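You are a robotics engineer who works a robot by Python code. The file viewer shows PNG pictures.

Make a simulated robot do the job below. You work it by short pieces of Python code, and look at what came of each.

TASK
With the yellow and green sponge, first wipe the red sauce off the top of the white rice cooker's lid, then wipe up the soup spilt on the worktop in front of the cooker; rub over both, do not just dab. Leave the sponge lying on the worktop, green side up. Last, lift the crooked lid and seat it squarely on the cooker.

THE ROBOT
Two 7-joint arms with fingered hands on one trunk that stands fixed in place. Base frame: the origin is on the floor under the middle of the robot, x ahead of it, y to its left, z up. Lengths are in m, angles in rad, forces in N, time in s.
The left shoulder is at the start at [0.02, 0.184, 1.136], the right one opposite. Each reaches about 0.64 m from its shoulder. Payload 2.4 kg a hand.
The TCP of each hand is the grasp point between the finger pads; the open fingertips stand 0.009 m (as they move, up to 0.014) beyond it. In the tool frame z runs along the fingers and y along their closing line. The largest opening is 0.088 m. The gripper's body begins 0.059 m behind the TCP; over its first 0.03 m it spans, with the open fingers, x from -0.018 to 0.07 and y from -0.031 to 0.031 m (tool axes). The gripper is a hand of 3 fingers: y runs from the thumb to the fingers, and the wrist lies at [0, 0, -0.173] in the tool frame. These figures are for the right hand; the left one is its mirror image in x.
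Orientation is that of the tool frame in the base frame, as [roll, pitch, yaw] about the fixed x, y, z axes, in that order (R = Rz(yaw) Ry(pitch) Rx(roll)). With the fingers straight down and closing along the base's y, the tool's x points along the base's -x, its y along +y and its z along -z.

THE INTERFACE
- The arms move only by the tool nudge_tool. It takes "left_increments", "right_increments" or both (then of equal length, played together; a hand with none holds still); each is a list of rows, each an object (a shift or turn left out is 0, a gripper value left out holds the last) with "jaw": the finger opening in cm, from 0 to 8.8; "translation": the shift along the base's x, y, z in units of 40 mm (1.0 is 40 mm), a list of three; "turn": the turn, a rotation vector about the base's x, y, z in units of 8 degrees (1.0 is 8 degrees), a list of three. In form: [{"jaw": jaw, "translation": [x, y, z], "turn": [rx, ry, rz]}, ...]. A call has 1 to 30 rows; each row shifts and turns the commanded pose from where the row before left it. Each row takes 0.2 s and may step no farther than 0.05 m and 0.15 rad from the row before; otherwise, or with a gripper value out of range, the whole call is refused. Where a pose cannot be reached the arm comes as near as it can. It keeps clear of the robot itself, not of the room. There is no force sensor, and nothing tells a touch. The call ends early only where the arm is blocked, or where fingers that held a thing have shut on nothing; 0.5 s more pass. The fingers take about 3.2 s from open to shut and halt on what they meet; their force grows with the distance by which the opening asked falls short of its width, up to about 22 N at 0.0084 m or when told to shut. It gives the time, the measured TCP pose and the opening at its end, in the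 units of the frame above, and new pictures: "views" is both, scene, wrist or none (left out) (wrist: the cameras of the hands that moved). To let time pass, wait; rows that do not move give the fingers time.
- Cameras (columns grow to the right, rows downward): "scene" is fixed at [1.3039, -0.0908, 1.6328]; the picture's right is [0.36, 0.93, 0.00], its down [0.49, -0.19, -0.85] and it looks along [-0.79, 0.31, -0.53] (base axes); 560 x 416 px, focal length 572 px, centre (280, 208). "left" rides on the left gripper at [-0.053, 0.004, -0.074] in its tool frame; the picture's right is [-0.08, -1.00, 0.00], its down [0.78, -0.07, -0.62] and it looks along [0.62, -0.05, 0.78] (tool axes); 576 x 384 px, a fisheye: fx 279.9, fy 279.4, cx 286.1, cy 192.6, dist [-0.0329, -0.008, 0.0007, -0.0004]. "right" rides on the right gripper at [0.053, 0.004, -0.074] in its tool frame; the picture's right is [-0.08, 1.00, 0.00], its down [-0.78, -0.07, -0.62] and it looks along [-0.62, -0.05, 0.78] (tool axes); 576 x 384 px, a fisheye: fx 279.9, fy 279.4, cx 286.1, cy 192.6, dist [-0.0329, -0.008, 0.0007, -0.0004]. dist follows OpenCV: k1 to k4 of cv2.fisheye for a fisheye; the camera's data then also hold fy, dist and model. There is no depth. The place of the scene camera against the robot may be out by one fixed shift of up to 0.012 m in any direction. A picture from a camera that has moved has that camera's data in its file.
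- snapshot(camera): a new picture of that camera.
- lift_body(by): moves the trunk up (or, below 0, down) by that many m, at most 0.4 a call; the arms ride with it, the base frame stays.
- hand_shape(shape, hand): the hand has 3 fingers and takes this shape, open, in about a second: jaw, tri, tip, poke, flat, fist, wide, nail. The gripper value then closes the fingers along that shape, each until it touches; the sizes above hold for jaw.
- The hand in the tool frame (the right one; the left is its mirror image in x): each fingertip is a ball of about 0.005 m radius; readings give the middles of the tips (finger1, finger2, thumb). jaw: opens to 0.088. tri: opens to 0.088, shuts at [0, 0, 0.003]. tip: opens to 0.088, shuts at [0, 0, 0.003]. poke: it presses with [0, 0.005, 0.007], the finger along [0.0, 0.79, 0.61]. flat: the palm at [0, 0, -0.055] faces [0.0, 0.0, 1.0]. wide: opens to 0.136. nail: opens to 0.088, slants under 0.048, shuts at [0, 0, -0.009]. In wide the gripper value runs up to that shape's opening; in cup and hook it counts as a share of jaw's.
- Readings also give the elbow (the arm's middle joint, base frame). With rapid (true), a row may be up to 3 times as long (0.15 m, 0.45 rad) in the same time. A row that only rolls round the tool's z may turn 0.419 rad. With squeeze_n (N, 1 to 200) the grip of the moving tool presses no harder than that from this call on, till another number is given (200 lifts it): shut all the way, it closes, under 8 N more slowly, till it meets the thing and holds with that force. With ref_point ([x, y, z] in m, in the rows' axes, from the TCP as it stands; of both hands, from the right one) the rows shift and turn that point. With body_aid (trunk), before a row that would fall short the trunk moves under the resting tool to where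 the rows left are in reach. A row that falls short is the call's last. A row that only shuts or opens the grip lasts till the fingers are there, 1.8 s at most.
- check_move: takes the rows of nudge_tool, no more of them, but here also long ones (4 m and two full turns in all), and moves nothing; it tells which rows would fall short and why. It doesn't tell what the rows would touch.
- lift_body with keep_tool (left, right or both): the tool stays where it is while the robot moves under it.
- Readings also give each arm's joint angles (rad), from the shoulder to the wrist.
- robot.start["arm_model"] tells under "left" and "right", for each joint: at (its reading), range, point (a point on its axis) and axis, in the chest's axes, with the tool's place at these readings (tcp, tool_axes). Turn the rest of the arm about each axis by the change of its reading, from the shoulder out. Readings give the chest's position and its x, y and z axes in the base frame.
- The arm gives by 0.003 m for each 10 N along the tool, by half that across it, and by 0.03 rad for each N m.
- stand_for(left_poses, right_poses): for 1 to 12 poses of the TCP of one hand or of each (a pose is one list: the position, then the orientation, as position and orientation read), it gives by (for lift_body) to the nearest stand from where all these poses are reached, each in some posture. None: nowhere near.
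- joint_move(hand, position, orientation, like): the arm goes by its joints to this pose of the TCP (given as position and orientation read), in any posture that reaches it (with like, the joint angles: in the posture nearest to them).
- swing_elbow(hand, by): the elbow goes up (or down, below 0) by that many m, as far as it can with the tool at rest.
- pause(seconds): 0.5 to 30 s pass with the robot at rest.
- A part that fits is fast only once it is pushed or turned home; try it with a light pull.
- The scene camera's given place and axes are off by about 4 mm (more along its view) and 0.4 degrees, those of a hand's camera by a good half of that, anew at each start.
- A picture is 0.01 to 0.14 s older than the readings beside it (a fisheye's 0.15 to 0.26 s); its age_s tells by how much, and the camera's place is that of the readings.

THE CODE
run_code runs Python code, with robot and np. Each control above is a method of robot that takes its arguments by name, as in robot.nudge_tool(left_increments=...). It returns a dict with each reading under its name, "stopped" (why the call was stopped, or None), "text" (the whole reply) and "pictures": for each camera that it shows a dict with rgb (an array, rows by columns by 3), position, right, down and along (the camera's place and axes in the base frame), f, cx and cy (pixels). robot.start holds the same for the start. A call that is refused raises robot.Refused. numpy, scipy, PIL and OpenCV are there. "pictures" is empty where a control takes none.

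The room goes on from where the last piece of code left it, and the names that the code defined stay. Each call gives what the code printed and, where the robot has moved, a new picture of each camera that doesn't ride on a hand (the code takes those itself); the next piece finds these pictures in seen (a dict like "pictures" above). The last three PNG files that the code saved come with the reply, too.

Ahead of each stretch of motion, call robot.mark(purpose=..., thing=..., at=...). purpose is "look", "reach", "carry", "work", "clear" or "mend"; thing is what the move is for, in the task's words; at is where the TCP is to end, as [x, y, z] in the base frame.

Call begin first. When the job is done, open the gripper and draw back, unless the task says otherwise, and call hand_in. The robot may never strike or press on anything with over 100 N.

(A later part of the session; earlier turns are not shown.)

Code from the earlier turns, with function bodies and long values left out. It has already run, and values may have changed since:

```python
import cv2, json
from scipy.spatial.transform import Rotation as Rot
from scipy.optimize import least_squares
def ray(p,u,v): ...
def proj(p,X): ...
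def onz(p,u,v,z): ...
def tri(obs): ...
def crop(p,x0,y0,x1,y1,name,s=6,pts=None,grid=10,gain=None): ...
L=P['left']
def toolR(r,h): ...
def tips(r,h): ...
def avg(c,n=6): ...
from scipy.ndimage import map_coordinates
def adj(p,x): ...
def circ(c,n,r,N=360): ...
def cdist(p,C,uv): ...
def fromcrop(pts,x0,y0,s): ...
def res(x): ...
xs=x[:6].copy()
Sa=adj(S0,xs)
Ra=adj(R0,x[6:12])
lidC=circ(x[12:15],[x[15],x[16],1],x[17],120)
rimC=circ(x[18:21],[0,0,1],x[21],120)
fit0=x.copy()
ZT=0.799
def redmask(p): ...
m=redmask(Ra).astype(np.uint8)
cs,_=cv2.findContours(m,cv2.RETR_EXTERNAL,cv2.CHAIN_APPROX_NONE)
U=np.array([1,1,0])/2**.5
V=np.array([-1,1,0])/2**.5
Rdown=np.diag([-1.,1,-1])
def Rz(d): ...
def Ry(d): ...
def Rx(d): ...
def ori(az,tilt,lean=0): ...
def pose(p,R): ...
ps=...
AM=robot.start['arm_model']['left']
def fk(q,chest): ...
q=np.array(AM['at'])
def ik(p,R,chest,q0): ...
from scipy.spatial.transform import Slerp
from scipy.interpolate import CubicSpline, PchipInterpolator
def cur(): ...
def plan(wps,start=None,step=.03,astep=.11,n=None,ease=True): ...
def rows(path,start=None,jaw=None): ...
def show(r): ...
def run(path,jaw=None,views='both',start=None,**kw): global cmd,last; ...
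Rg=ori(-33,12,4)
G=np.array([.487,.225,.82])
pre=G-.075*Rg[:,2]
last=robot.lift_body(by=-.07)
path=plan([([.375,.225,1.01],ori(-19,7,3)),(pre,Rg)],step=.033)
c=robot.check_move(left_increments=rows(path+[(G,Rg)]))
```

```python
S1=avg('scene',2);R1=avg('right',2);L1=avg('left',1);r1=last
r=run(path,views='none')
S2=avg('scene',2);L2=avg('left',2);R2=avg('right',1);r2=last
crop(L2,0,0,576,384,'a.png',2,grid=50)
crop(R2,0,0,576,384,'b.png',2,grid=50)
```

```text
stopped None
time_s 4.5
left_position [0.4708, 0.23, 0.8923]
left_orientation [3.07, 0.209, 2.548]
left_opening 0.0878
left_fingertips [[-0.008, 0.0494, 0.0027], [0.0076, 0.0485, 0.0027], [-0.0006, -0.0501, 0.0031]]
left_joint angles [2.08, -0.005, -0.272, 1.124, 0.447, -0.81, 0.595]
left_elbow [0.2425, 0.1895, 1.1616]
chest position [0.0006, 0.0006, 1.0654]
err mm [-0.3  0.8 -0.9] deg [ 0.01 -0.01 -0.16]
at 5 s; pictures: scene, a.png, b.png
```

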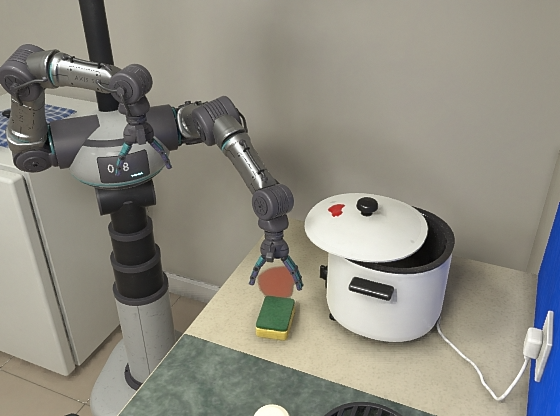

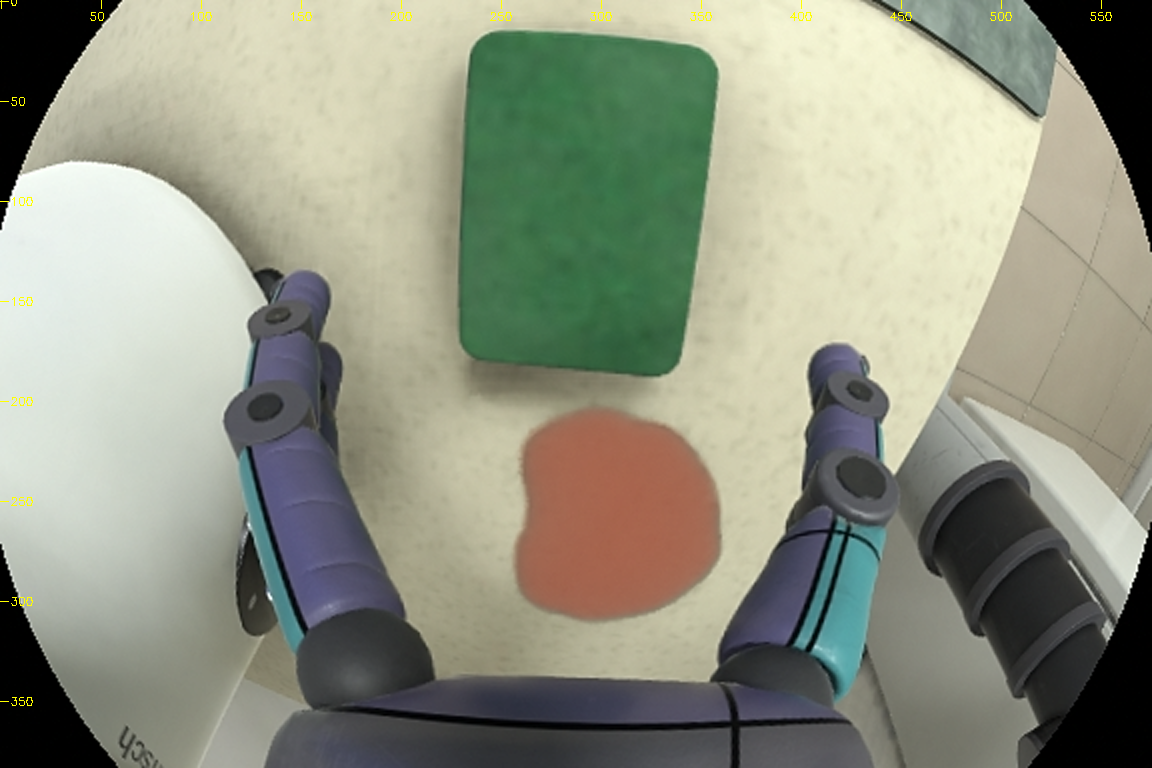

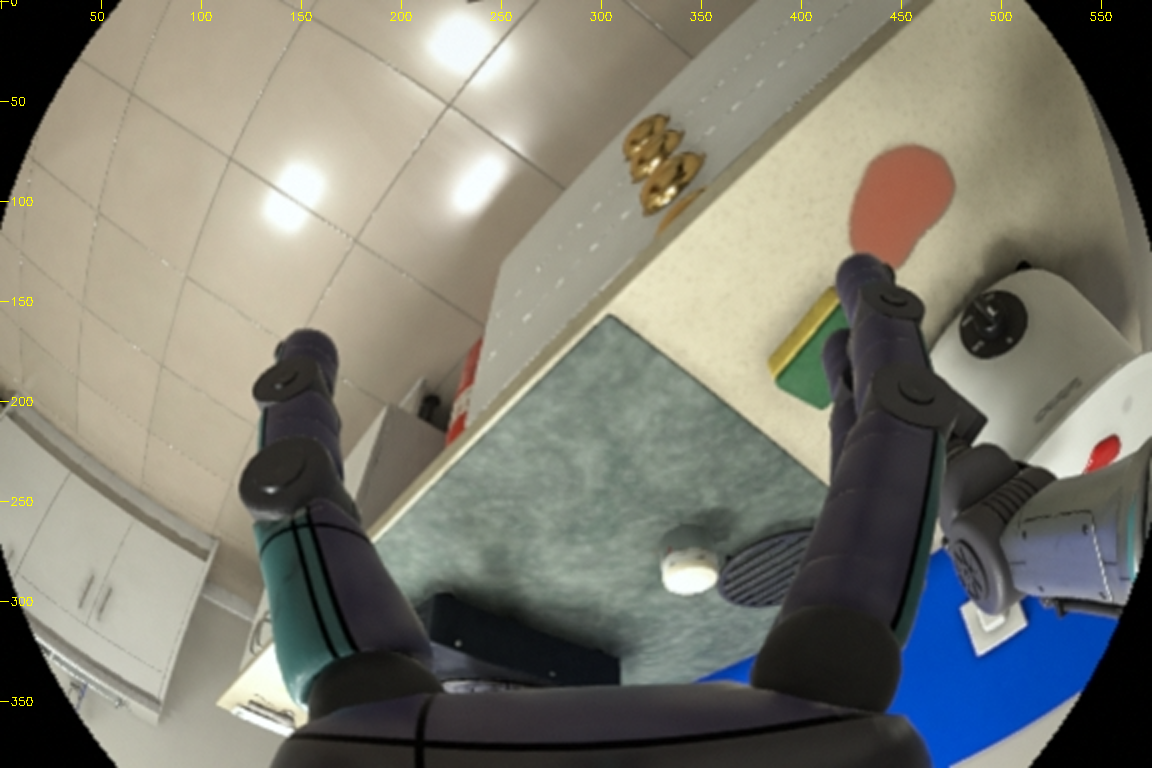

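```python
def biggest(m,near=None):
    cs,_=cv2.findContours(m.astype(np.uint8),cv2.RETR_EXTERNAL,cv2.CHAIN_APPROX_NONE)
    if near is not None: cs=[c for c in cs if cv2.pointPolygonTest(c,near,False)>=0]
    return max(cs,key=cv2.contourArea)[:,0]
def greenmask(p):
    im=p['rgb'].astype(int);return (im[...,1]-im[...,0]>22)&(im[...,1]-im[...,2]>12)
gc=biggest(greenmask(L2))
for z in[.825,.829,.833]:
    X=np.array([onz(L2,u,v,z) for u,v in gc]);print(z,cv2.minAreaRect((X[:,:2]*1000).astype(np.float32)))
    X=np.array([onz(Sa,u,v,z) for u,v in biggest(greenmask(Sa),(275,312))]);print('  S',cv2.minAreaRect((X[:,:2]*1000).astype(np.float32)))
def cen(X):
    M=cv2.moments((X[:,:2]*1000).astype(np.float32));return round(M['m10']/M['m00'],1),round(M['m01']/M['m00'],1),round(M['m00']**.5,1)
sc=biggest(redmask(L2),(305,255));sr=biggest(redmask(Ra),(431,88))
for z in[.795,.799,.803]:
    print(z,cen(np.array([onz(L2,u,v,z) for u,v in sc])),cen(np.array([onz(Ra,u,v,z) for u,v in sr])))
print('mat',tri([(Sa,184.5,333.5),(Ra,302.5,135.5),(L2,521,59)]))
S2a=adj(S2,xs)
crop(S2a,235,250,325,350,'b.png',10,pts=[(tips(r2,'left'),(255,0,0)),(np.array([onz(L2,u,v,.799) for u,v in sc[::4]]),(0,0,255)),(np.array([onz(L2,u,v,.829) for u,v in gc[::4]]),(255,0,255)),(np.array([onz(L2,u,v,.829)-[0,0,.03] for u,v in gc[::4]]),(255,255,255))])
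crop(L2,100,110,460,280,'a.png',3,pts=[(tips(r2,'left'),(255,0,0))],grid=20)
```

```text
0.825 ((485.8453369140625, 223.76394653320312), (66.05590057373047, 96.72898864746094), 57.2197151184082)
  S ((484.20050048828125, 225.21986389160156), (61.62361526489258, 94.47994232177734), 57.164283752441406)
0.829 ((486.2383117675781, 223.38394165039062), (64.30842590332031, 94.16999816894531), 57.219661712646484)
  S ((488.2767639160156, 223.65884399414062), (61.31951904296875, 94.01368713378906), 57.164344787597656)
0.833 ((486.6313171386719, 223.00399780273438), (62.56089401245117, 91.61101531982422), 57.2197151184082)
  S ((492.35296630859375, 222.0978240966797), (61.01539611816406, 93.54743957519531), 57.16427993774414)
0.795 (357.8, 277.7, 87.7) (360.2, 279.7, 85.6)
0.799 (360.9, 276.2, 85.7) (359.0, 277.5, 84.9)
0.803 (364.1, 274.7, 83.8) (357.8, 275.3, 84.1)
mat (array([0.4487, 0.0402, 0.8005]), [0.0011, 0.0009, 0.0013])
at 5 s; pictures: b.png, a.png
```

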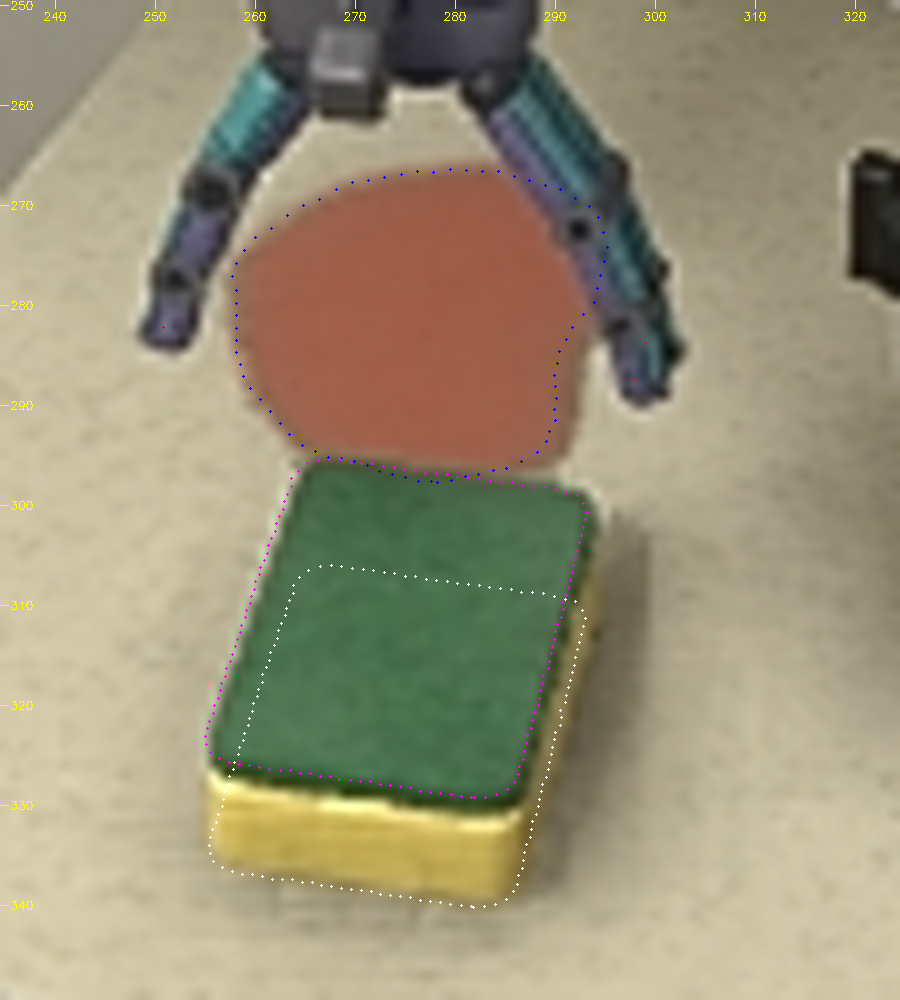

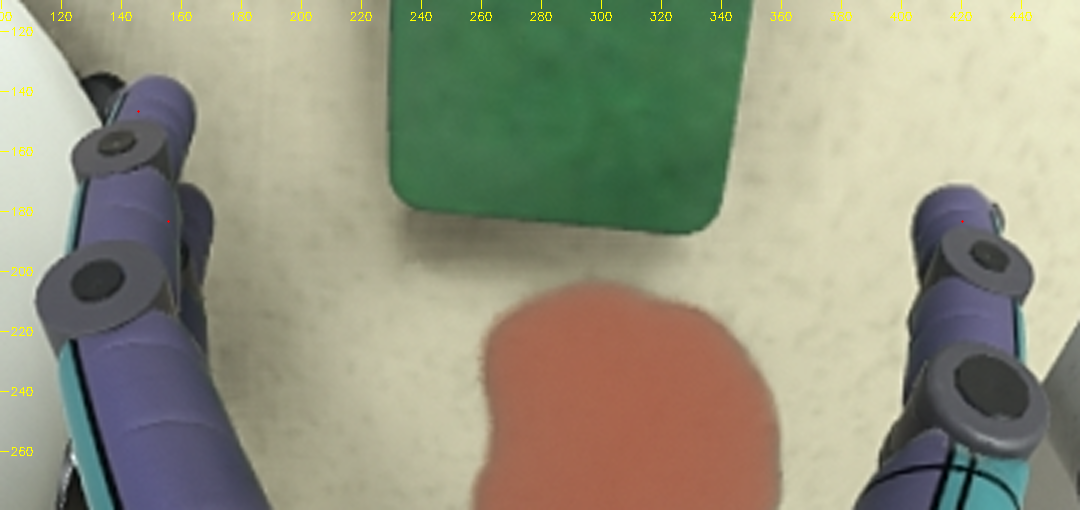

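```python
ZT=.798
Rg=ori(-32.8,12,4);G=np.array([.486,.2245,.8228])
robot.mark(purpose='reach',thing='sponge',at=[float(v) for v in G])
path=plan([(G,Rg)],step=.02)
n=len(path)
path+= [(G,Rg)]
r=run(path,jaw=[None]*(n-2)+[8.3,7.8,5.0],views='none',squeeze_n=20)
S3=avg('scene',2);L3=avg('left',2);R3=avg('right',1);r3=last
crop(L3,0,0,576,384,'a.png',2,grid=50)
crop(adj(S3,xs),220,200,350,350,'b.png',7)
```

```text
stopped None
time_s 7.5
left_position [0.4878, 0.2241, 0.8235]
left_orientation [3.071, 0.208, 2.558]
left_opening 0.029
left_fingertips [[-0.0077, 0.0205, 0.0026], [0.0084, 0.0198, 0.0029], [-0.0014, -0.017, 0.0019]]
left_joint angles [1.806, 0.007, -0.258, 0.871, 0.456, -0.777, 0.651]
left_elbow [0.2566, 0.1957, 1.0997]
chest position [0.0006, 0.0006, 1.0654]
err mm [ 1.8 -0.4  0.7] deg [-0.01  0.07  0.2 ]
at 8 s; pictures: scene, a.png, b.png
```

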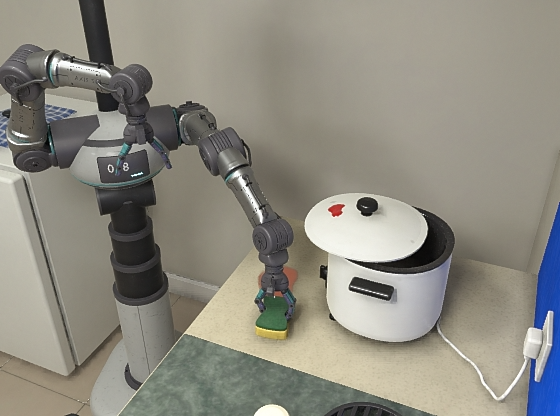

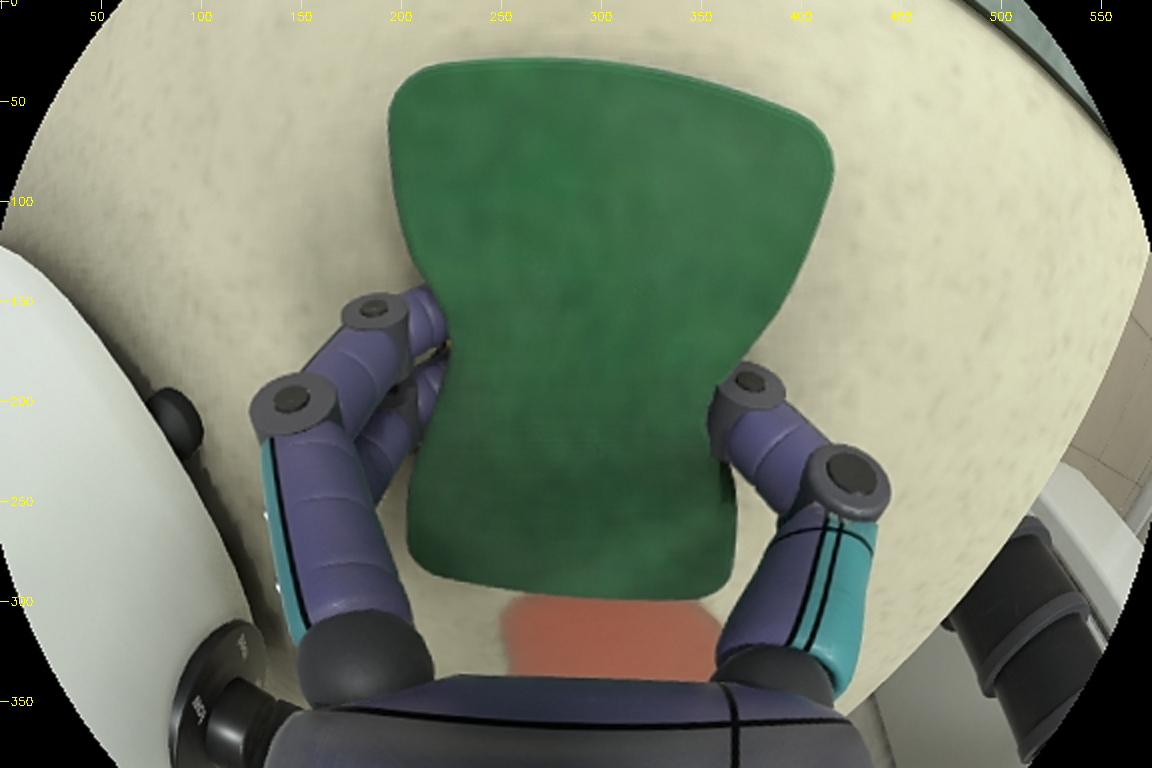

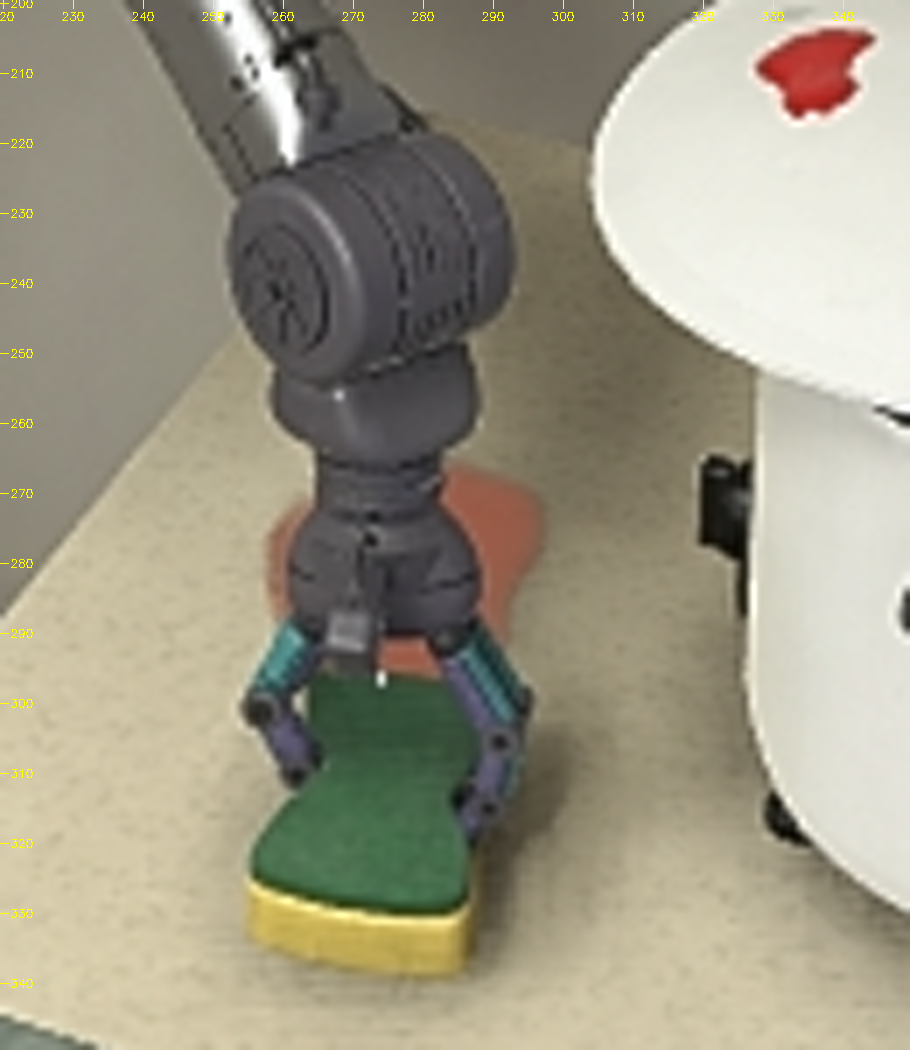

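```python
pG,RG=cur()
Rsp0=Rz(-32.8);Rrel=Rsp0.T@RG   # tool in sponge frame
bot_t=RG.T@(np.array([.487,.2243,ZT])-pG);print(bot_t)
R1a=adj(R1,fit0[6:12])
def subcont(p,near,box=25,up=8):
    x0,y0=int(near[0])-box,int(near[1])-box
    im=p['rgb'][y0:y0+2*box,x0:x0+2*box].astype(np.float32)
    g=cv2.resize(im[...,1],None,fx=up,fy=up,interpolation=cv2.INTER_CUBIC)
    lo=g[box*up,box*up];hi=np.percentile(g,70)
    c=biggest(g<(lo+hi)/2,(box*up,box*up))
    return (c+.5)/up-.5+[x0,y0]
c1=proj(R1a,[.4418,.3747,1.018])[0];print(c1)
cS=subcont(Sa,(336,209),13)[::4];cR=subcont(Ra,(527,197),18)[::4];cR1=subcont(R1a,c1,20)[::4]
def onplane(p,uv,P0,n):
    o=[]
    for u,v in uv:
        a,d=ray(p,u,v);o.append(a+d*((P0-a)@n)/(d@n))
    return np.array(o)
from scipy.spatial import cKDTree
def rs(x):
    n=np.array([0,0,1.])-x[1]*U-x[2]*V;P0=np.array([.4418,.3747,x[0]])
    A=onplane(Sa,cS,P0,n);return np.r_[cdist(Ra,A,cR),cdist(R1a,A,cR1)]
f=least_squares(rs,[1.018,.2,0],x_scale=[.001,.02,.02]);print(f.x,np.std(f.fun))
x=f.x;A=onplane(Sa,cS,np.array([.4418,.3747,x[0]]),np.array([0,0,1.])-x[1]*U-x[2]*V);sauce3=A
print((A@U).min(),(A@U).max(),(A@V).min(),(A@V).max(),A[:,2].min(),A[:,2].max())
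crop(R1a,440,140,576,310,'c.png',6,pts=[(lidC,(255,0,0)),(rimC,(0,255,0)),(A,(0,0,255))])
crop(Sa,320,185,400,230,'a.png',12,grid=5,gain=.6)
crop(Ra,505,160,570,250,'b.png',11,grid=5,gain=.6)
```

```text
[ 0.00602687 -0.00202176  0.02470869]
[549.22122472 229.30045251]
[ 1.01790946  0.24320286 -0.00539347] 0.4248305687554283
0.5593486299027722 0.5940734636816649 -0.07716190644723653 -0.02481296245628706 1.0135160725645878 1.0220476146707966
at 8 s; pictures: c.png, a.png, b.png
```

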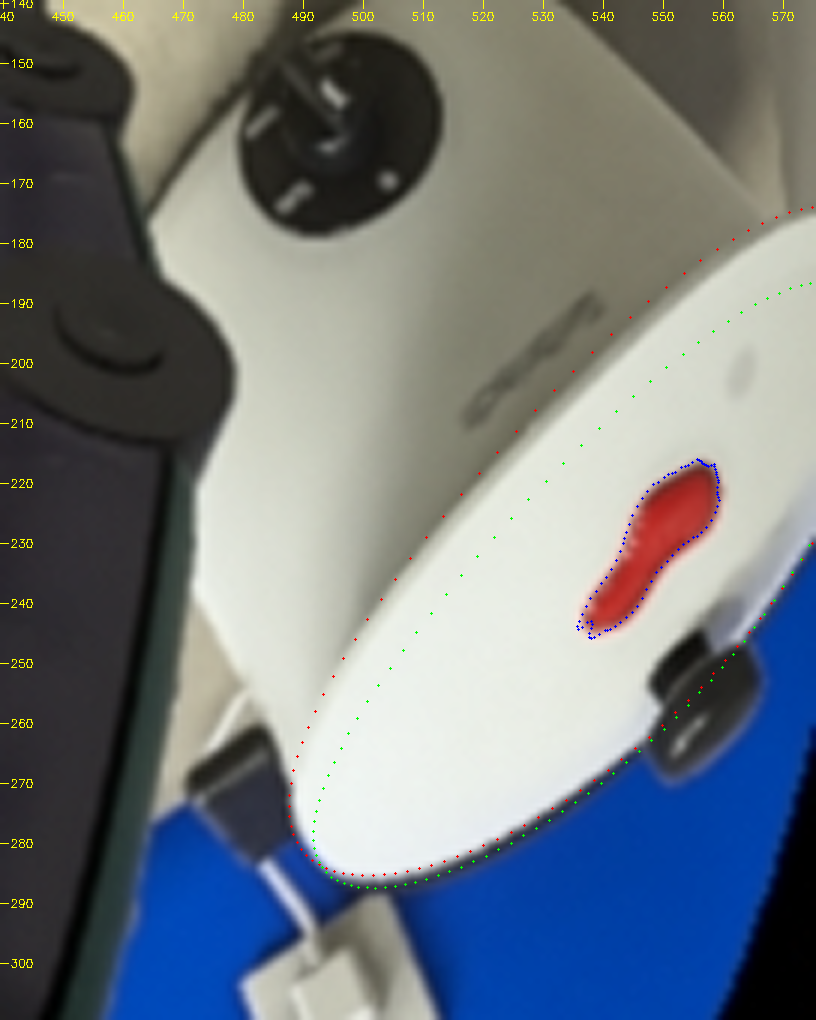

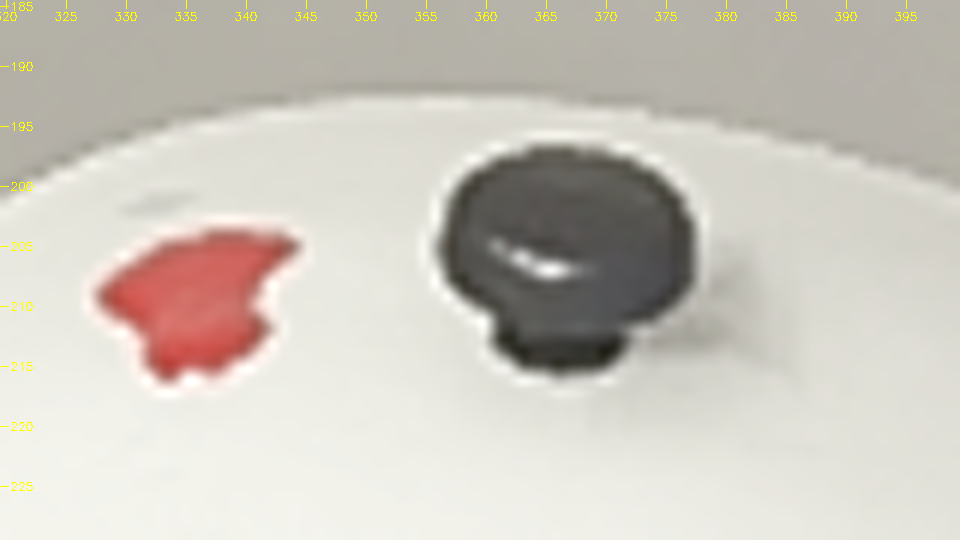

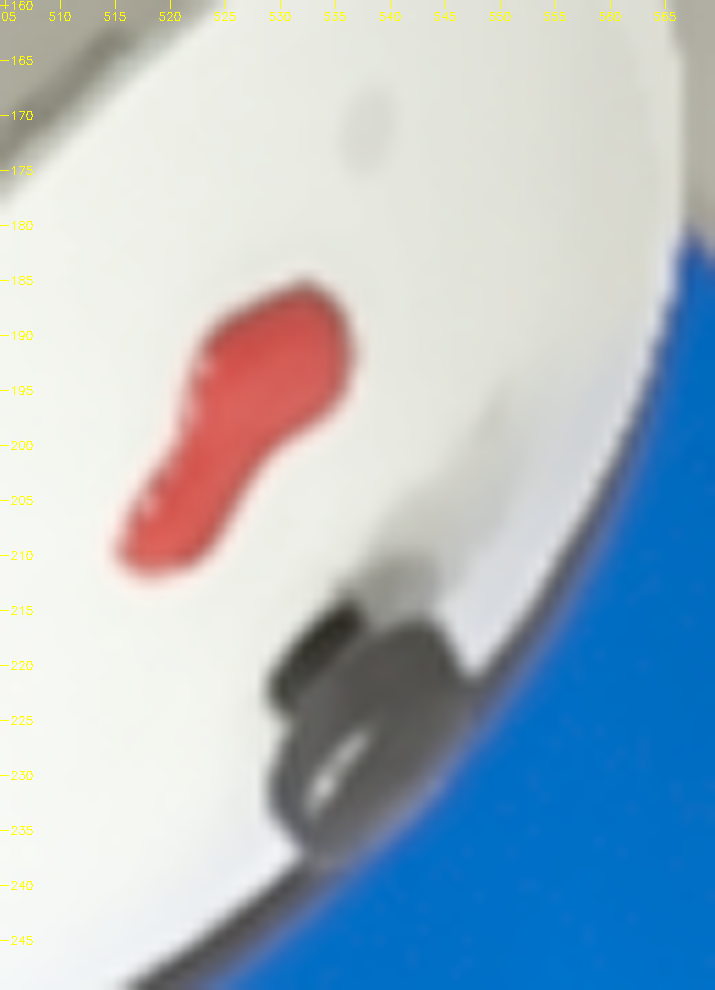

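```python
LC=np.array([.4862,.419,1.0255]);RD=.26
def sp2tcp(c,Rs):
    R=Rs@Rrel;return c-R@bot_t,R
def lidpose(du,dv,h,ou=0,ov=0,az=-45):
    n=(du*U+dv*V)/RD;n[2]=np.sqrt(1-n@n)
    c=LC-[0,0,RD]+n*(RD+h)
    ax=np.cross([0,0,1],n);M=Rot.from_rotvec(ax/np.linalg.norm(ax)*np.arccos(n[2])).as_matrix()
    return sp2tcp(c+M@(ou*U+ov*V),M@Rz(az))
hov=lidpose(-.061,-.025,.022,-.005,-.015)
print(hov[0],hov[1].round(2))
sl=Slerp([0,1],Rot.from_matrix([RG,hov[1]]))
path=plan([([.468,.219,.89],sl(.12).as_matrix()),([.437,.226,1.0],sl(.5).as_matrix()),([.432,.265,1.062],sl(.8).as_matrix()),hov],step=.03)
cor=np.array([[a*.047,b*.032,c] for a in(-1,0,1) for b in(-1,1) for c in(0,.03)])
def spcorners(p,R): return p+R@bot_t+cor@(R@Rrel.T).T
def lidclear(X):
    r=np.linalg.norm(X[:,:2]-LC[:2],axis=1);rr=np.linspace(0,.124,50);zz=np.maximum(LC[2]-rr**2/2/RD,1.001)
    return np.min(np.hypot(r[:,None]-rr,X[:,2:3]-zz))
print([round(lidclear(spcorners(*w)),3) for w in path])
c=robot.check_move(left_increments=rows(path));print(c['text'])
if 'every row is in reach' in c['text']:
    robot.mark(purpose='carry',thing='sponge to the red sauce on the lid',at=[float(v) for v in hov[0]])
    r=run(path,views='none')
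    S4=avg('scene',3);L4=avg('left',2);R4=avg('right',2);r4=last
    crop(L4,0,0,576,384,'a.png',2,grid=50,pts=[(lidC,(255,0,0)),(rimC,(0,255,0)),(sauce3,(0,0,255)),(circ([.4856,.419,1.0434],[0,0,1],.0205,40),(255,0,0))])
    crop(adj(S4,xs),280,130,440,280,'b.png',6)
    crop(R4,440,140,576,310,'c.png',6)
```

```text
[0.4640351  0.33288487 1.060323  ] [[-0.67  0.68  0.29]
 [ 0.74  0.66  0.13]
 [-0.1   0.3  -0.95]]
[np.float64(0.165), np.float64(0.146), np.float64(0.12), np.float64(0.095), np.float64(0.069), np.float64(0.047), np.float64(0.032), np.float64(0.027), np.float64(0.025), np.float64(0.042), np.float64(0.039), np.float64(0.032), np.float64(0.026), np.float64(0.024)]
every row is in reach
left fingertips at the last pose, as now bent (base frame): [[0.485, 0.343, 1.064], [0.474, 0.354, 1.063], [0.447, 0.317, 1.05]]
stopped None
time_s 11.3
left_position [0.4638, 0.334, 1.0582]
left_orientation [2.832, 0.104, 2.306]
left_opening 0.0396
left_fingertips [[-0.0079, 0.026, 0.0043], [0.0074, 0.0252, 0.0041], [-0.0003, -0.0259, 0.0032]]
left_joint angles [2.339, 0.145, -0.408, 0.843, 0.188, -1.18, 0.353]
left_elbow [0.2064, 0.2293, 1.2113]
chest position [0.0006, 0.0006, 1.0653]
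err mm [-0.2  1.1 -2.1] deg [ 0.05 -0.11 -0.11]
at 11 s; pictures: scene, a.png, b.png, c.png
```

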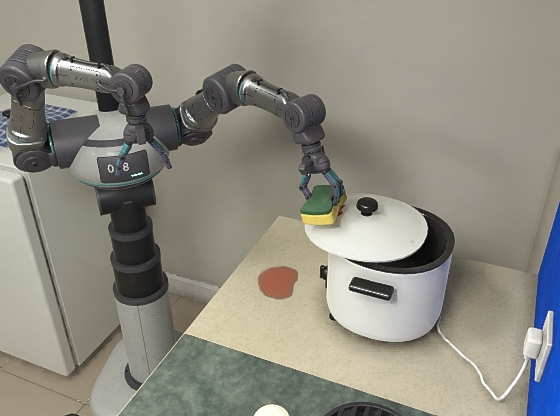

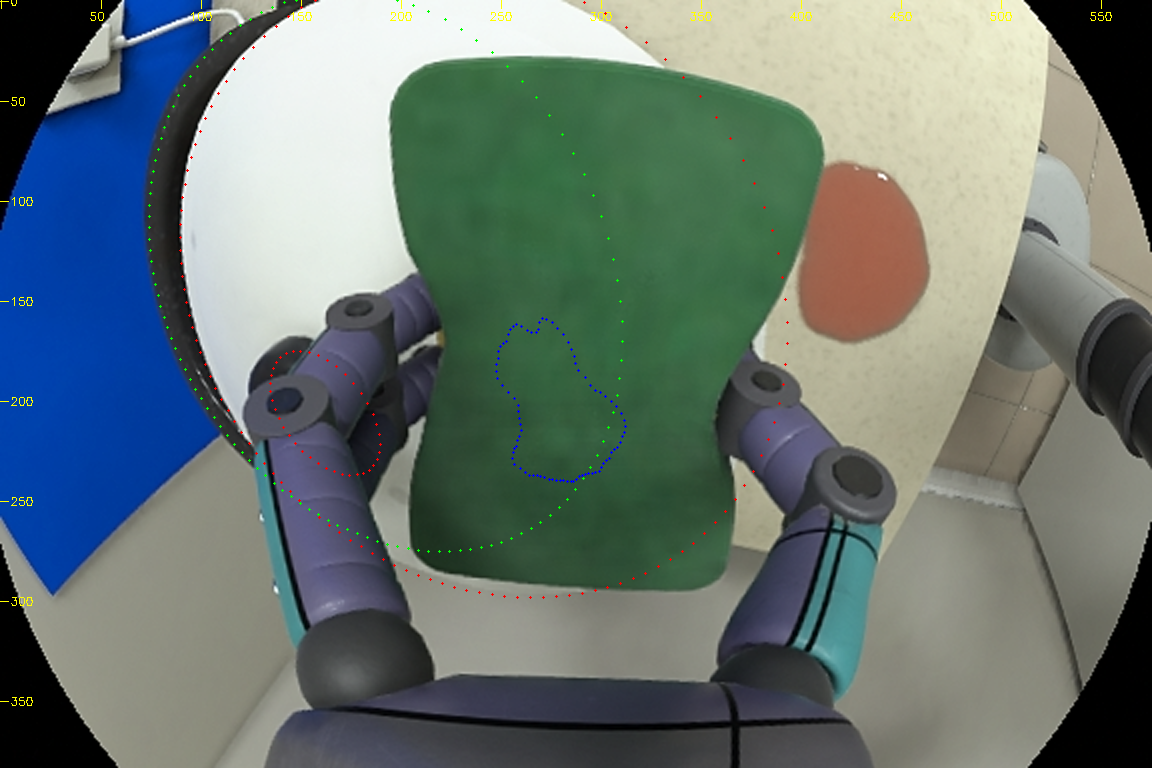

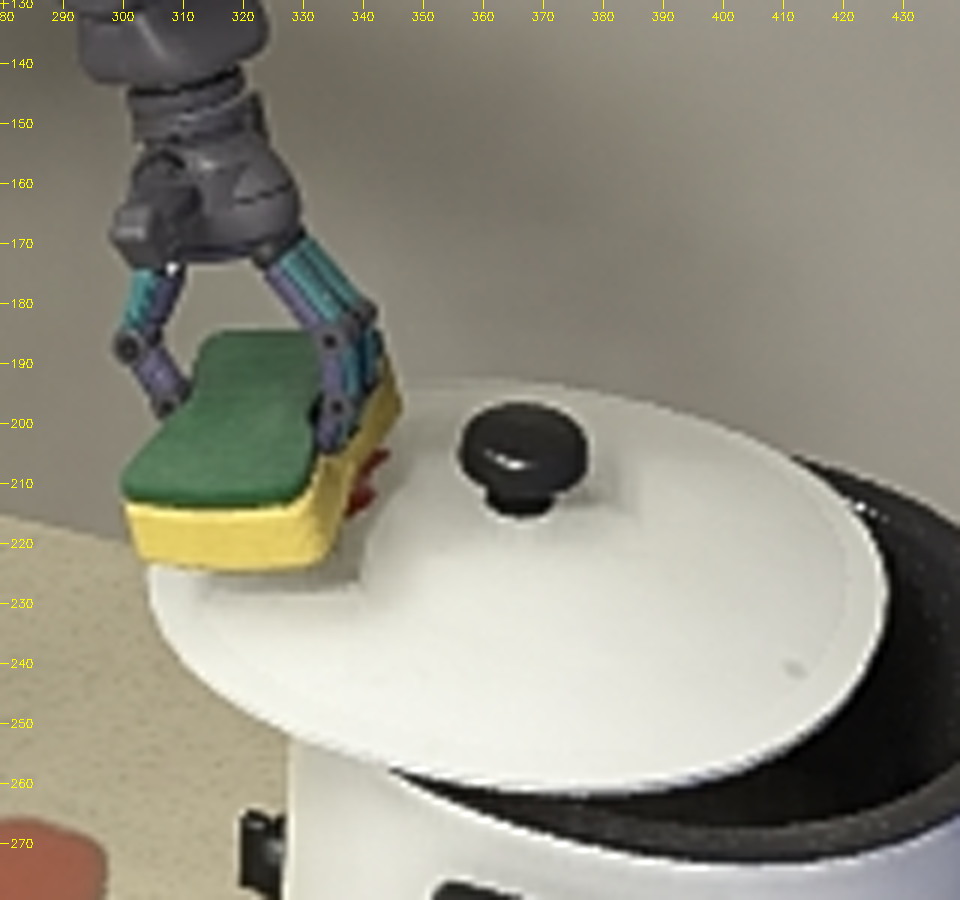

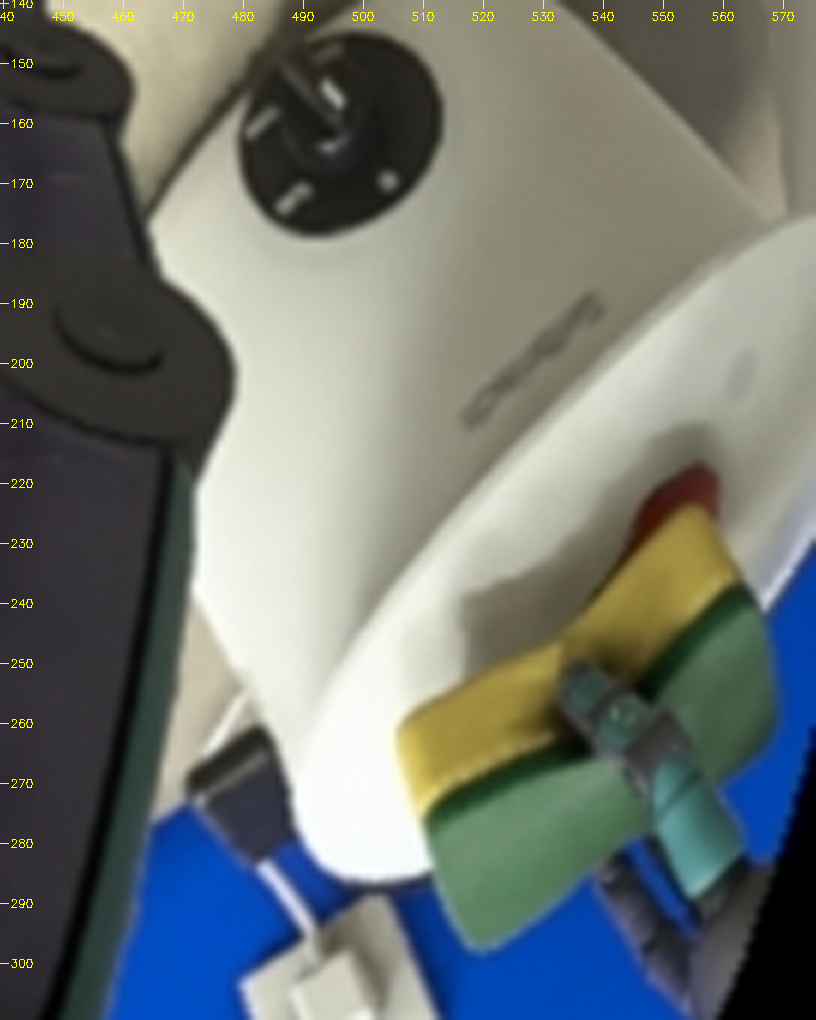

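```python
def spwire(p,R,bt=None,Rl=None):
    bt=bot_t if bt is None else bt;Rl=Rrel if Rl is None else Rl
    t=np.linspace(-1,1,16);o=[]
    for z in(0,.03):
        o+=[[a*.046,b*.031,z] for a in t for b in(-1,1)]+[[b*.046,a*.031,z] for a in t for b in(-1,1)]
    return p+R@bt+np.array(o)@(R@Rl.T).T
p4,RR4=cur();S4a=adj(S4,xs);R4a=adj(R4,fit0[6:12]);S3a=adj(S3,xs)
crop(S4a,290,170,360,235,'a.png',14,grid=5,pts=[(spwire(p4,RR4),(255,0,0)),(tips(r4,'left'),(255,255,255))])
crop(S3a,240,285,310,350,'b.png',14,grid=5,pts=[(spwire(pG,RG),(255,0,0)),(tips(r3,'left'),(255,255,255))])
crop(R4a,490,205,576,310,'c.png',10,grid=5,pts=[(spwire(p4,RR4),(255,0,0)),(tips(r4,'left'),(255,255,255))])
for Lx,p,R in[(L3,pG,RG),(L4,p4,RR4)]:
    Rs=R@Rrel.T;c=p+R@bot_t
    X=(onplane(Lx,biggest(greenmask(Lx),(290,150)),c+Rs[:,2]*.03,Rs[:,2])-c)@Rs
    print(X[:,0].min(),X[:,0].max(),'near end y',X[X[:,0]>.025,1].min(),X[X[:,0]>.025,1].max(),'far end y',X[X[:,0]<-.025,1].min(),X[X[:,0]<-.025,1].max())
```

```text
-0.04900021829465108 0.04895265709722946 near end y -0.035714787246388595 0.029705521323548593 far end y -0.035465996347632256 0.02760794283119708
-0.050839076058936804 0.047860120181018415 near end y -0.03480130129496992 0.03085350766058629 far end y -0.035303558932762484 0.026666602916775282
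at 11 s; pictures: a.png, b.png, c.png
```

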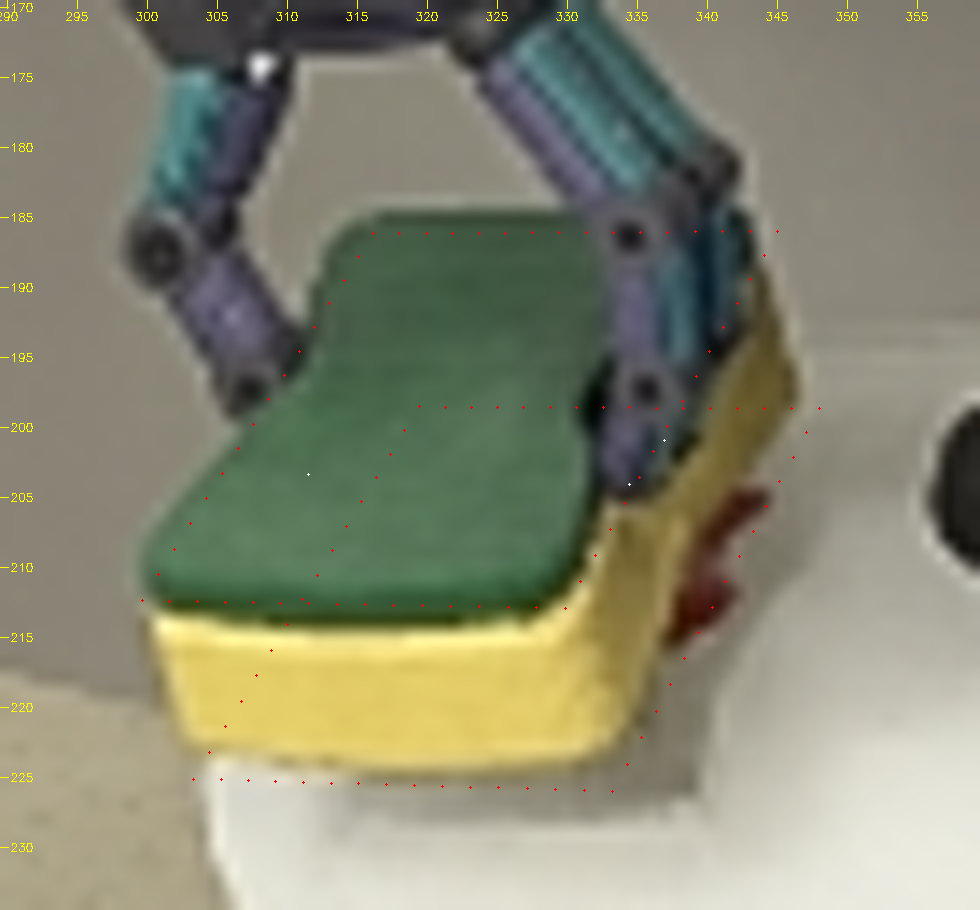

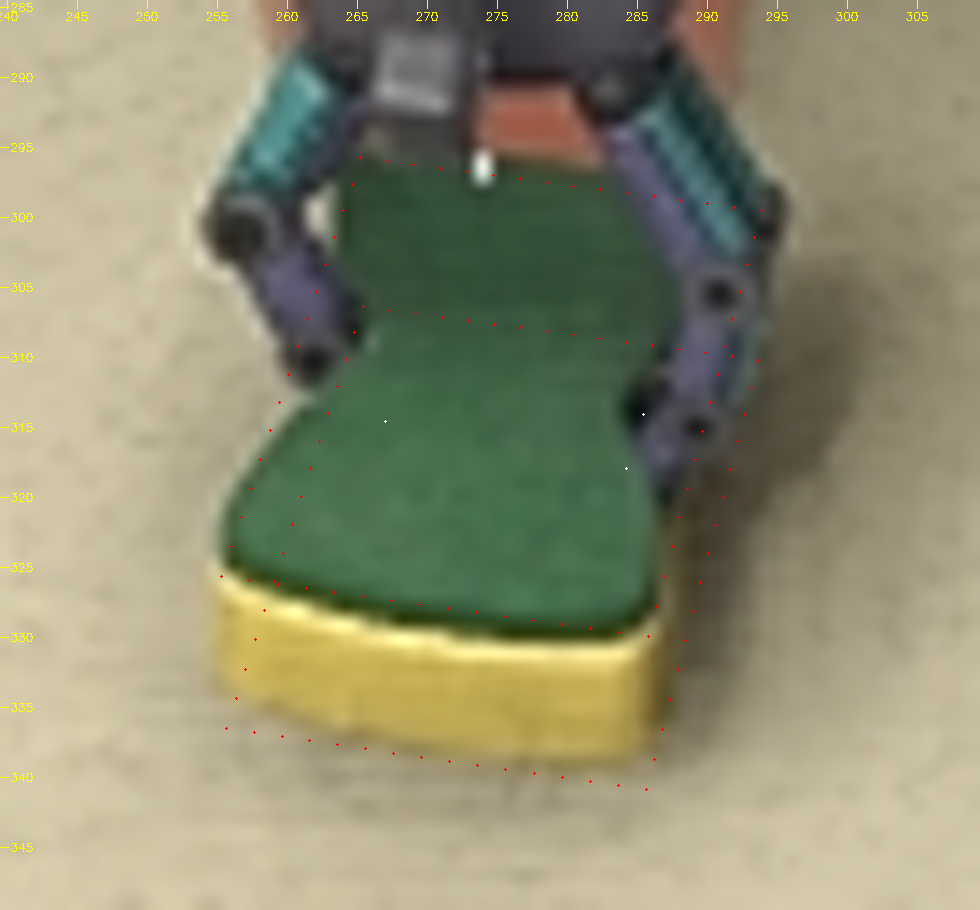

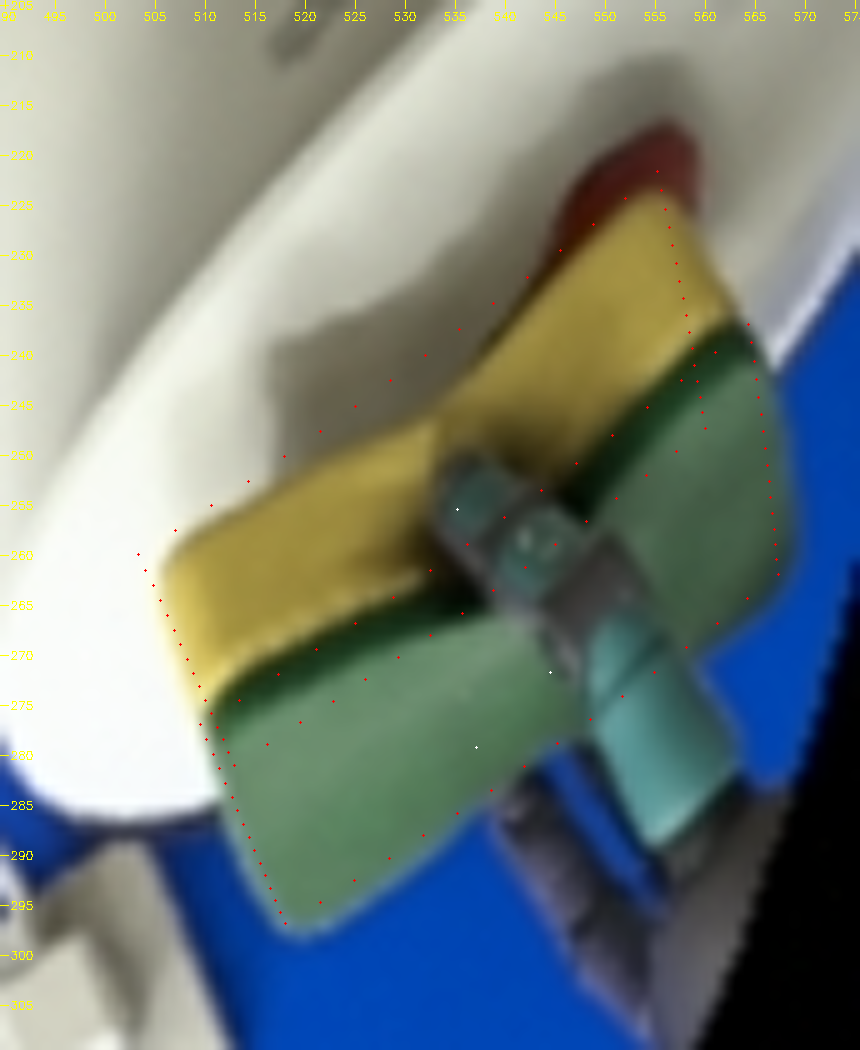

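```python
def adjc(p,x):
    B=np.array([p['right'],p['down'],p['along']]).T
    return adj(p,np.r_[B@x[:3],B@x[3:6]])
def edgepts(p,C,sign,rng=6,keep=None,minc=12):
    q=proj(p,C);g=p['rgb'].astype(float).mean(2);cc=q.mean(0);o=[]
    t=np.roll(q,-1,0)-np.roll(q,1,0)
    for a,b in zip(q,t):
        if keep is not None and not keep(a):continue
        n=np.array([b[1],-b[0]]);n/=np.linalg.norm(n)
        if n@(a-cc)<0:n=-n
        s=np.arange(-rng,rng,.1);w=a+np.outer(s,n)
        if w[:,0].min()<1 or w[:,1].min()<1 or w[:,0].max()>g.shape[1]-2 or w[:,1].max()>g.shape[0]-2:continue
        v=map_coordinates(g,[w[:,1],w[:,0]],order=3);d=sign*(v[10:]-v[:-10]);i=np.argmax(d)
        if d[i]>minc:o.append(w[i+5])
    return np.array(o)
lidL=edgepts(L4,lidC,-1,keep=lambda a:(a[0]<160 and a[1]<205))
lidL=np.r_[lidL,[[291,5],[311,20],[328,31.5],[381.5,168],[225,283.5]]]
crop(L4,60,0,260,270,'a.png',4,grid=10,gain=.6)
crop(L4,270,0,400,200,'b.png',5,grid=10,gain=1.5)
crop(L4,180,220,300,310,'c.png',7,grid=10)
```

```text
at 11 s; pictures: a.png, b.png, c.png
```

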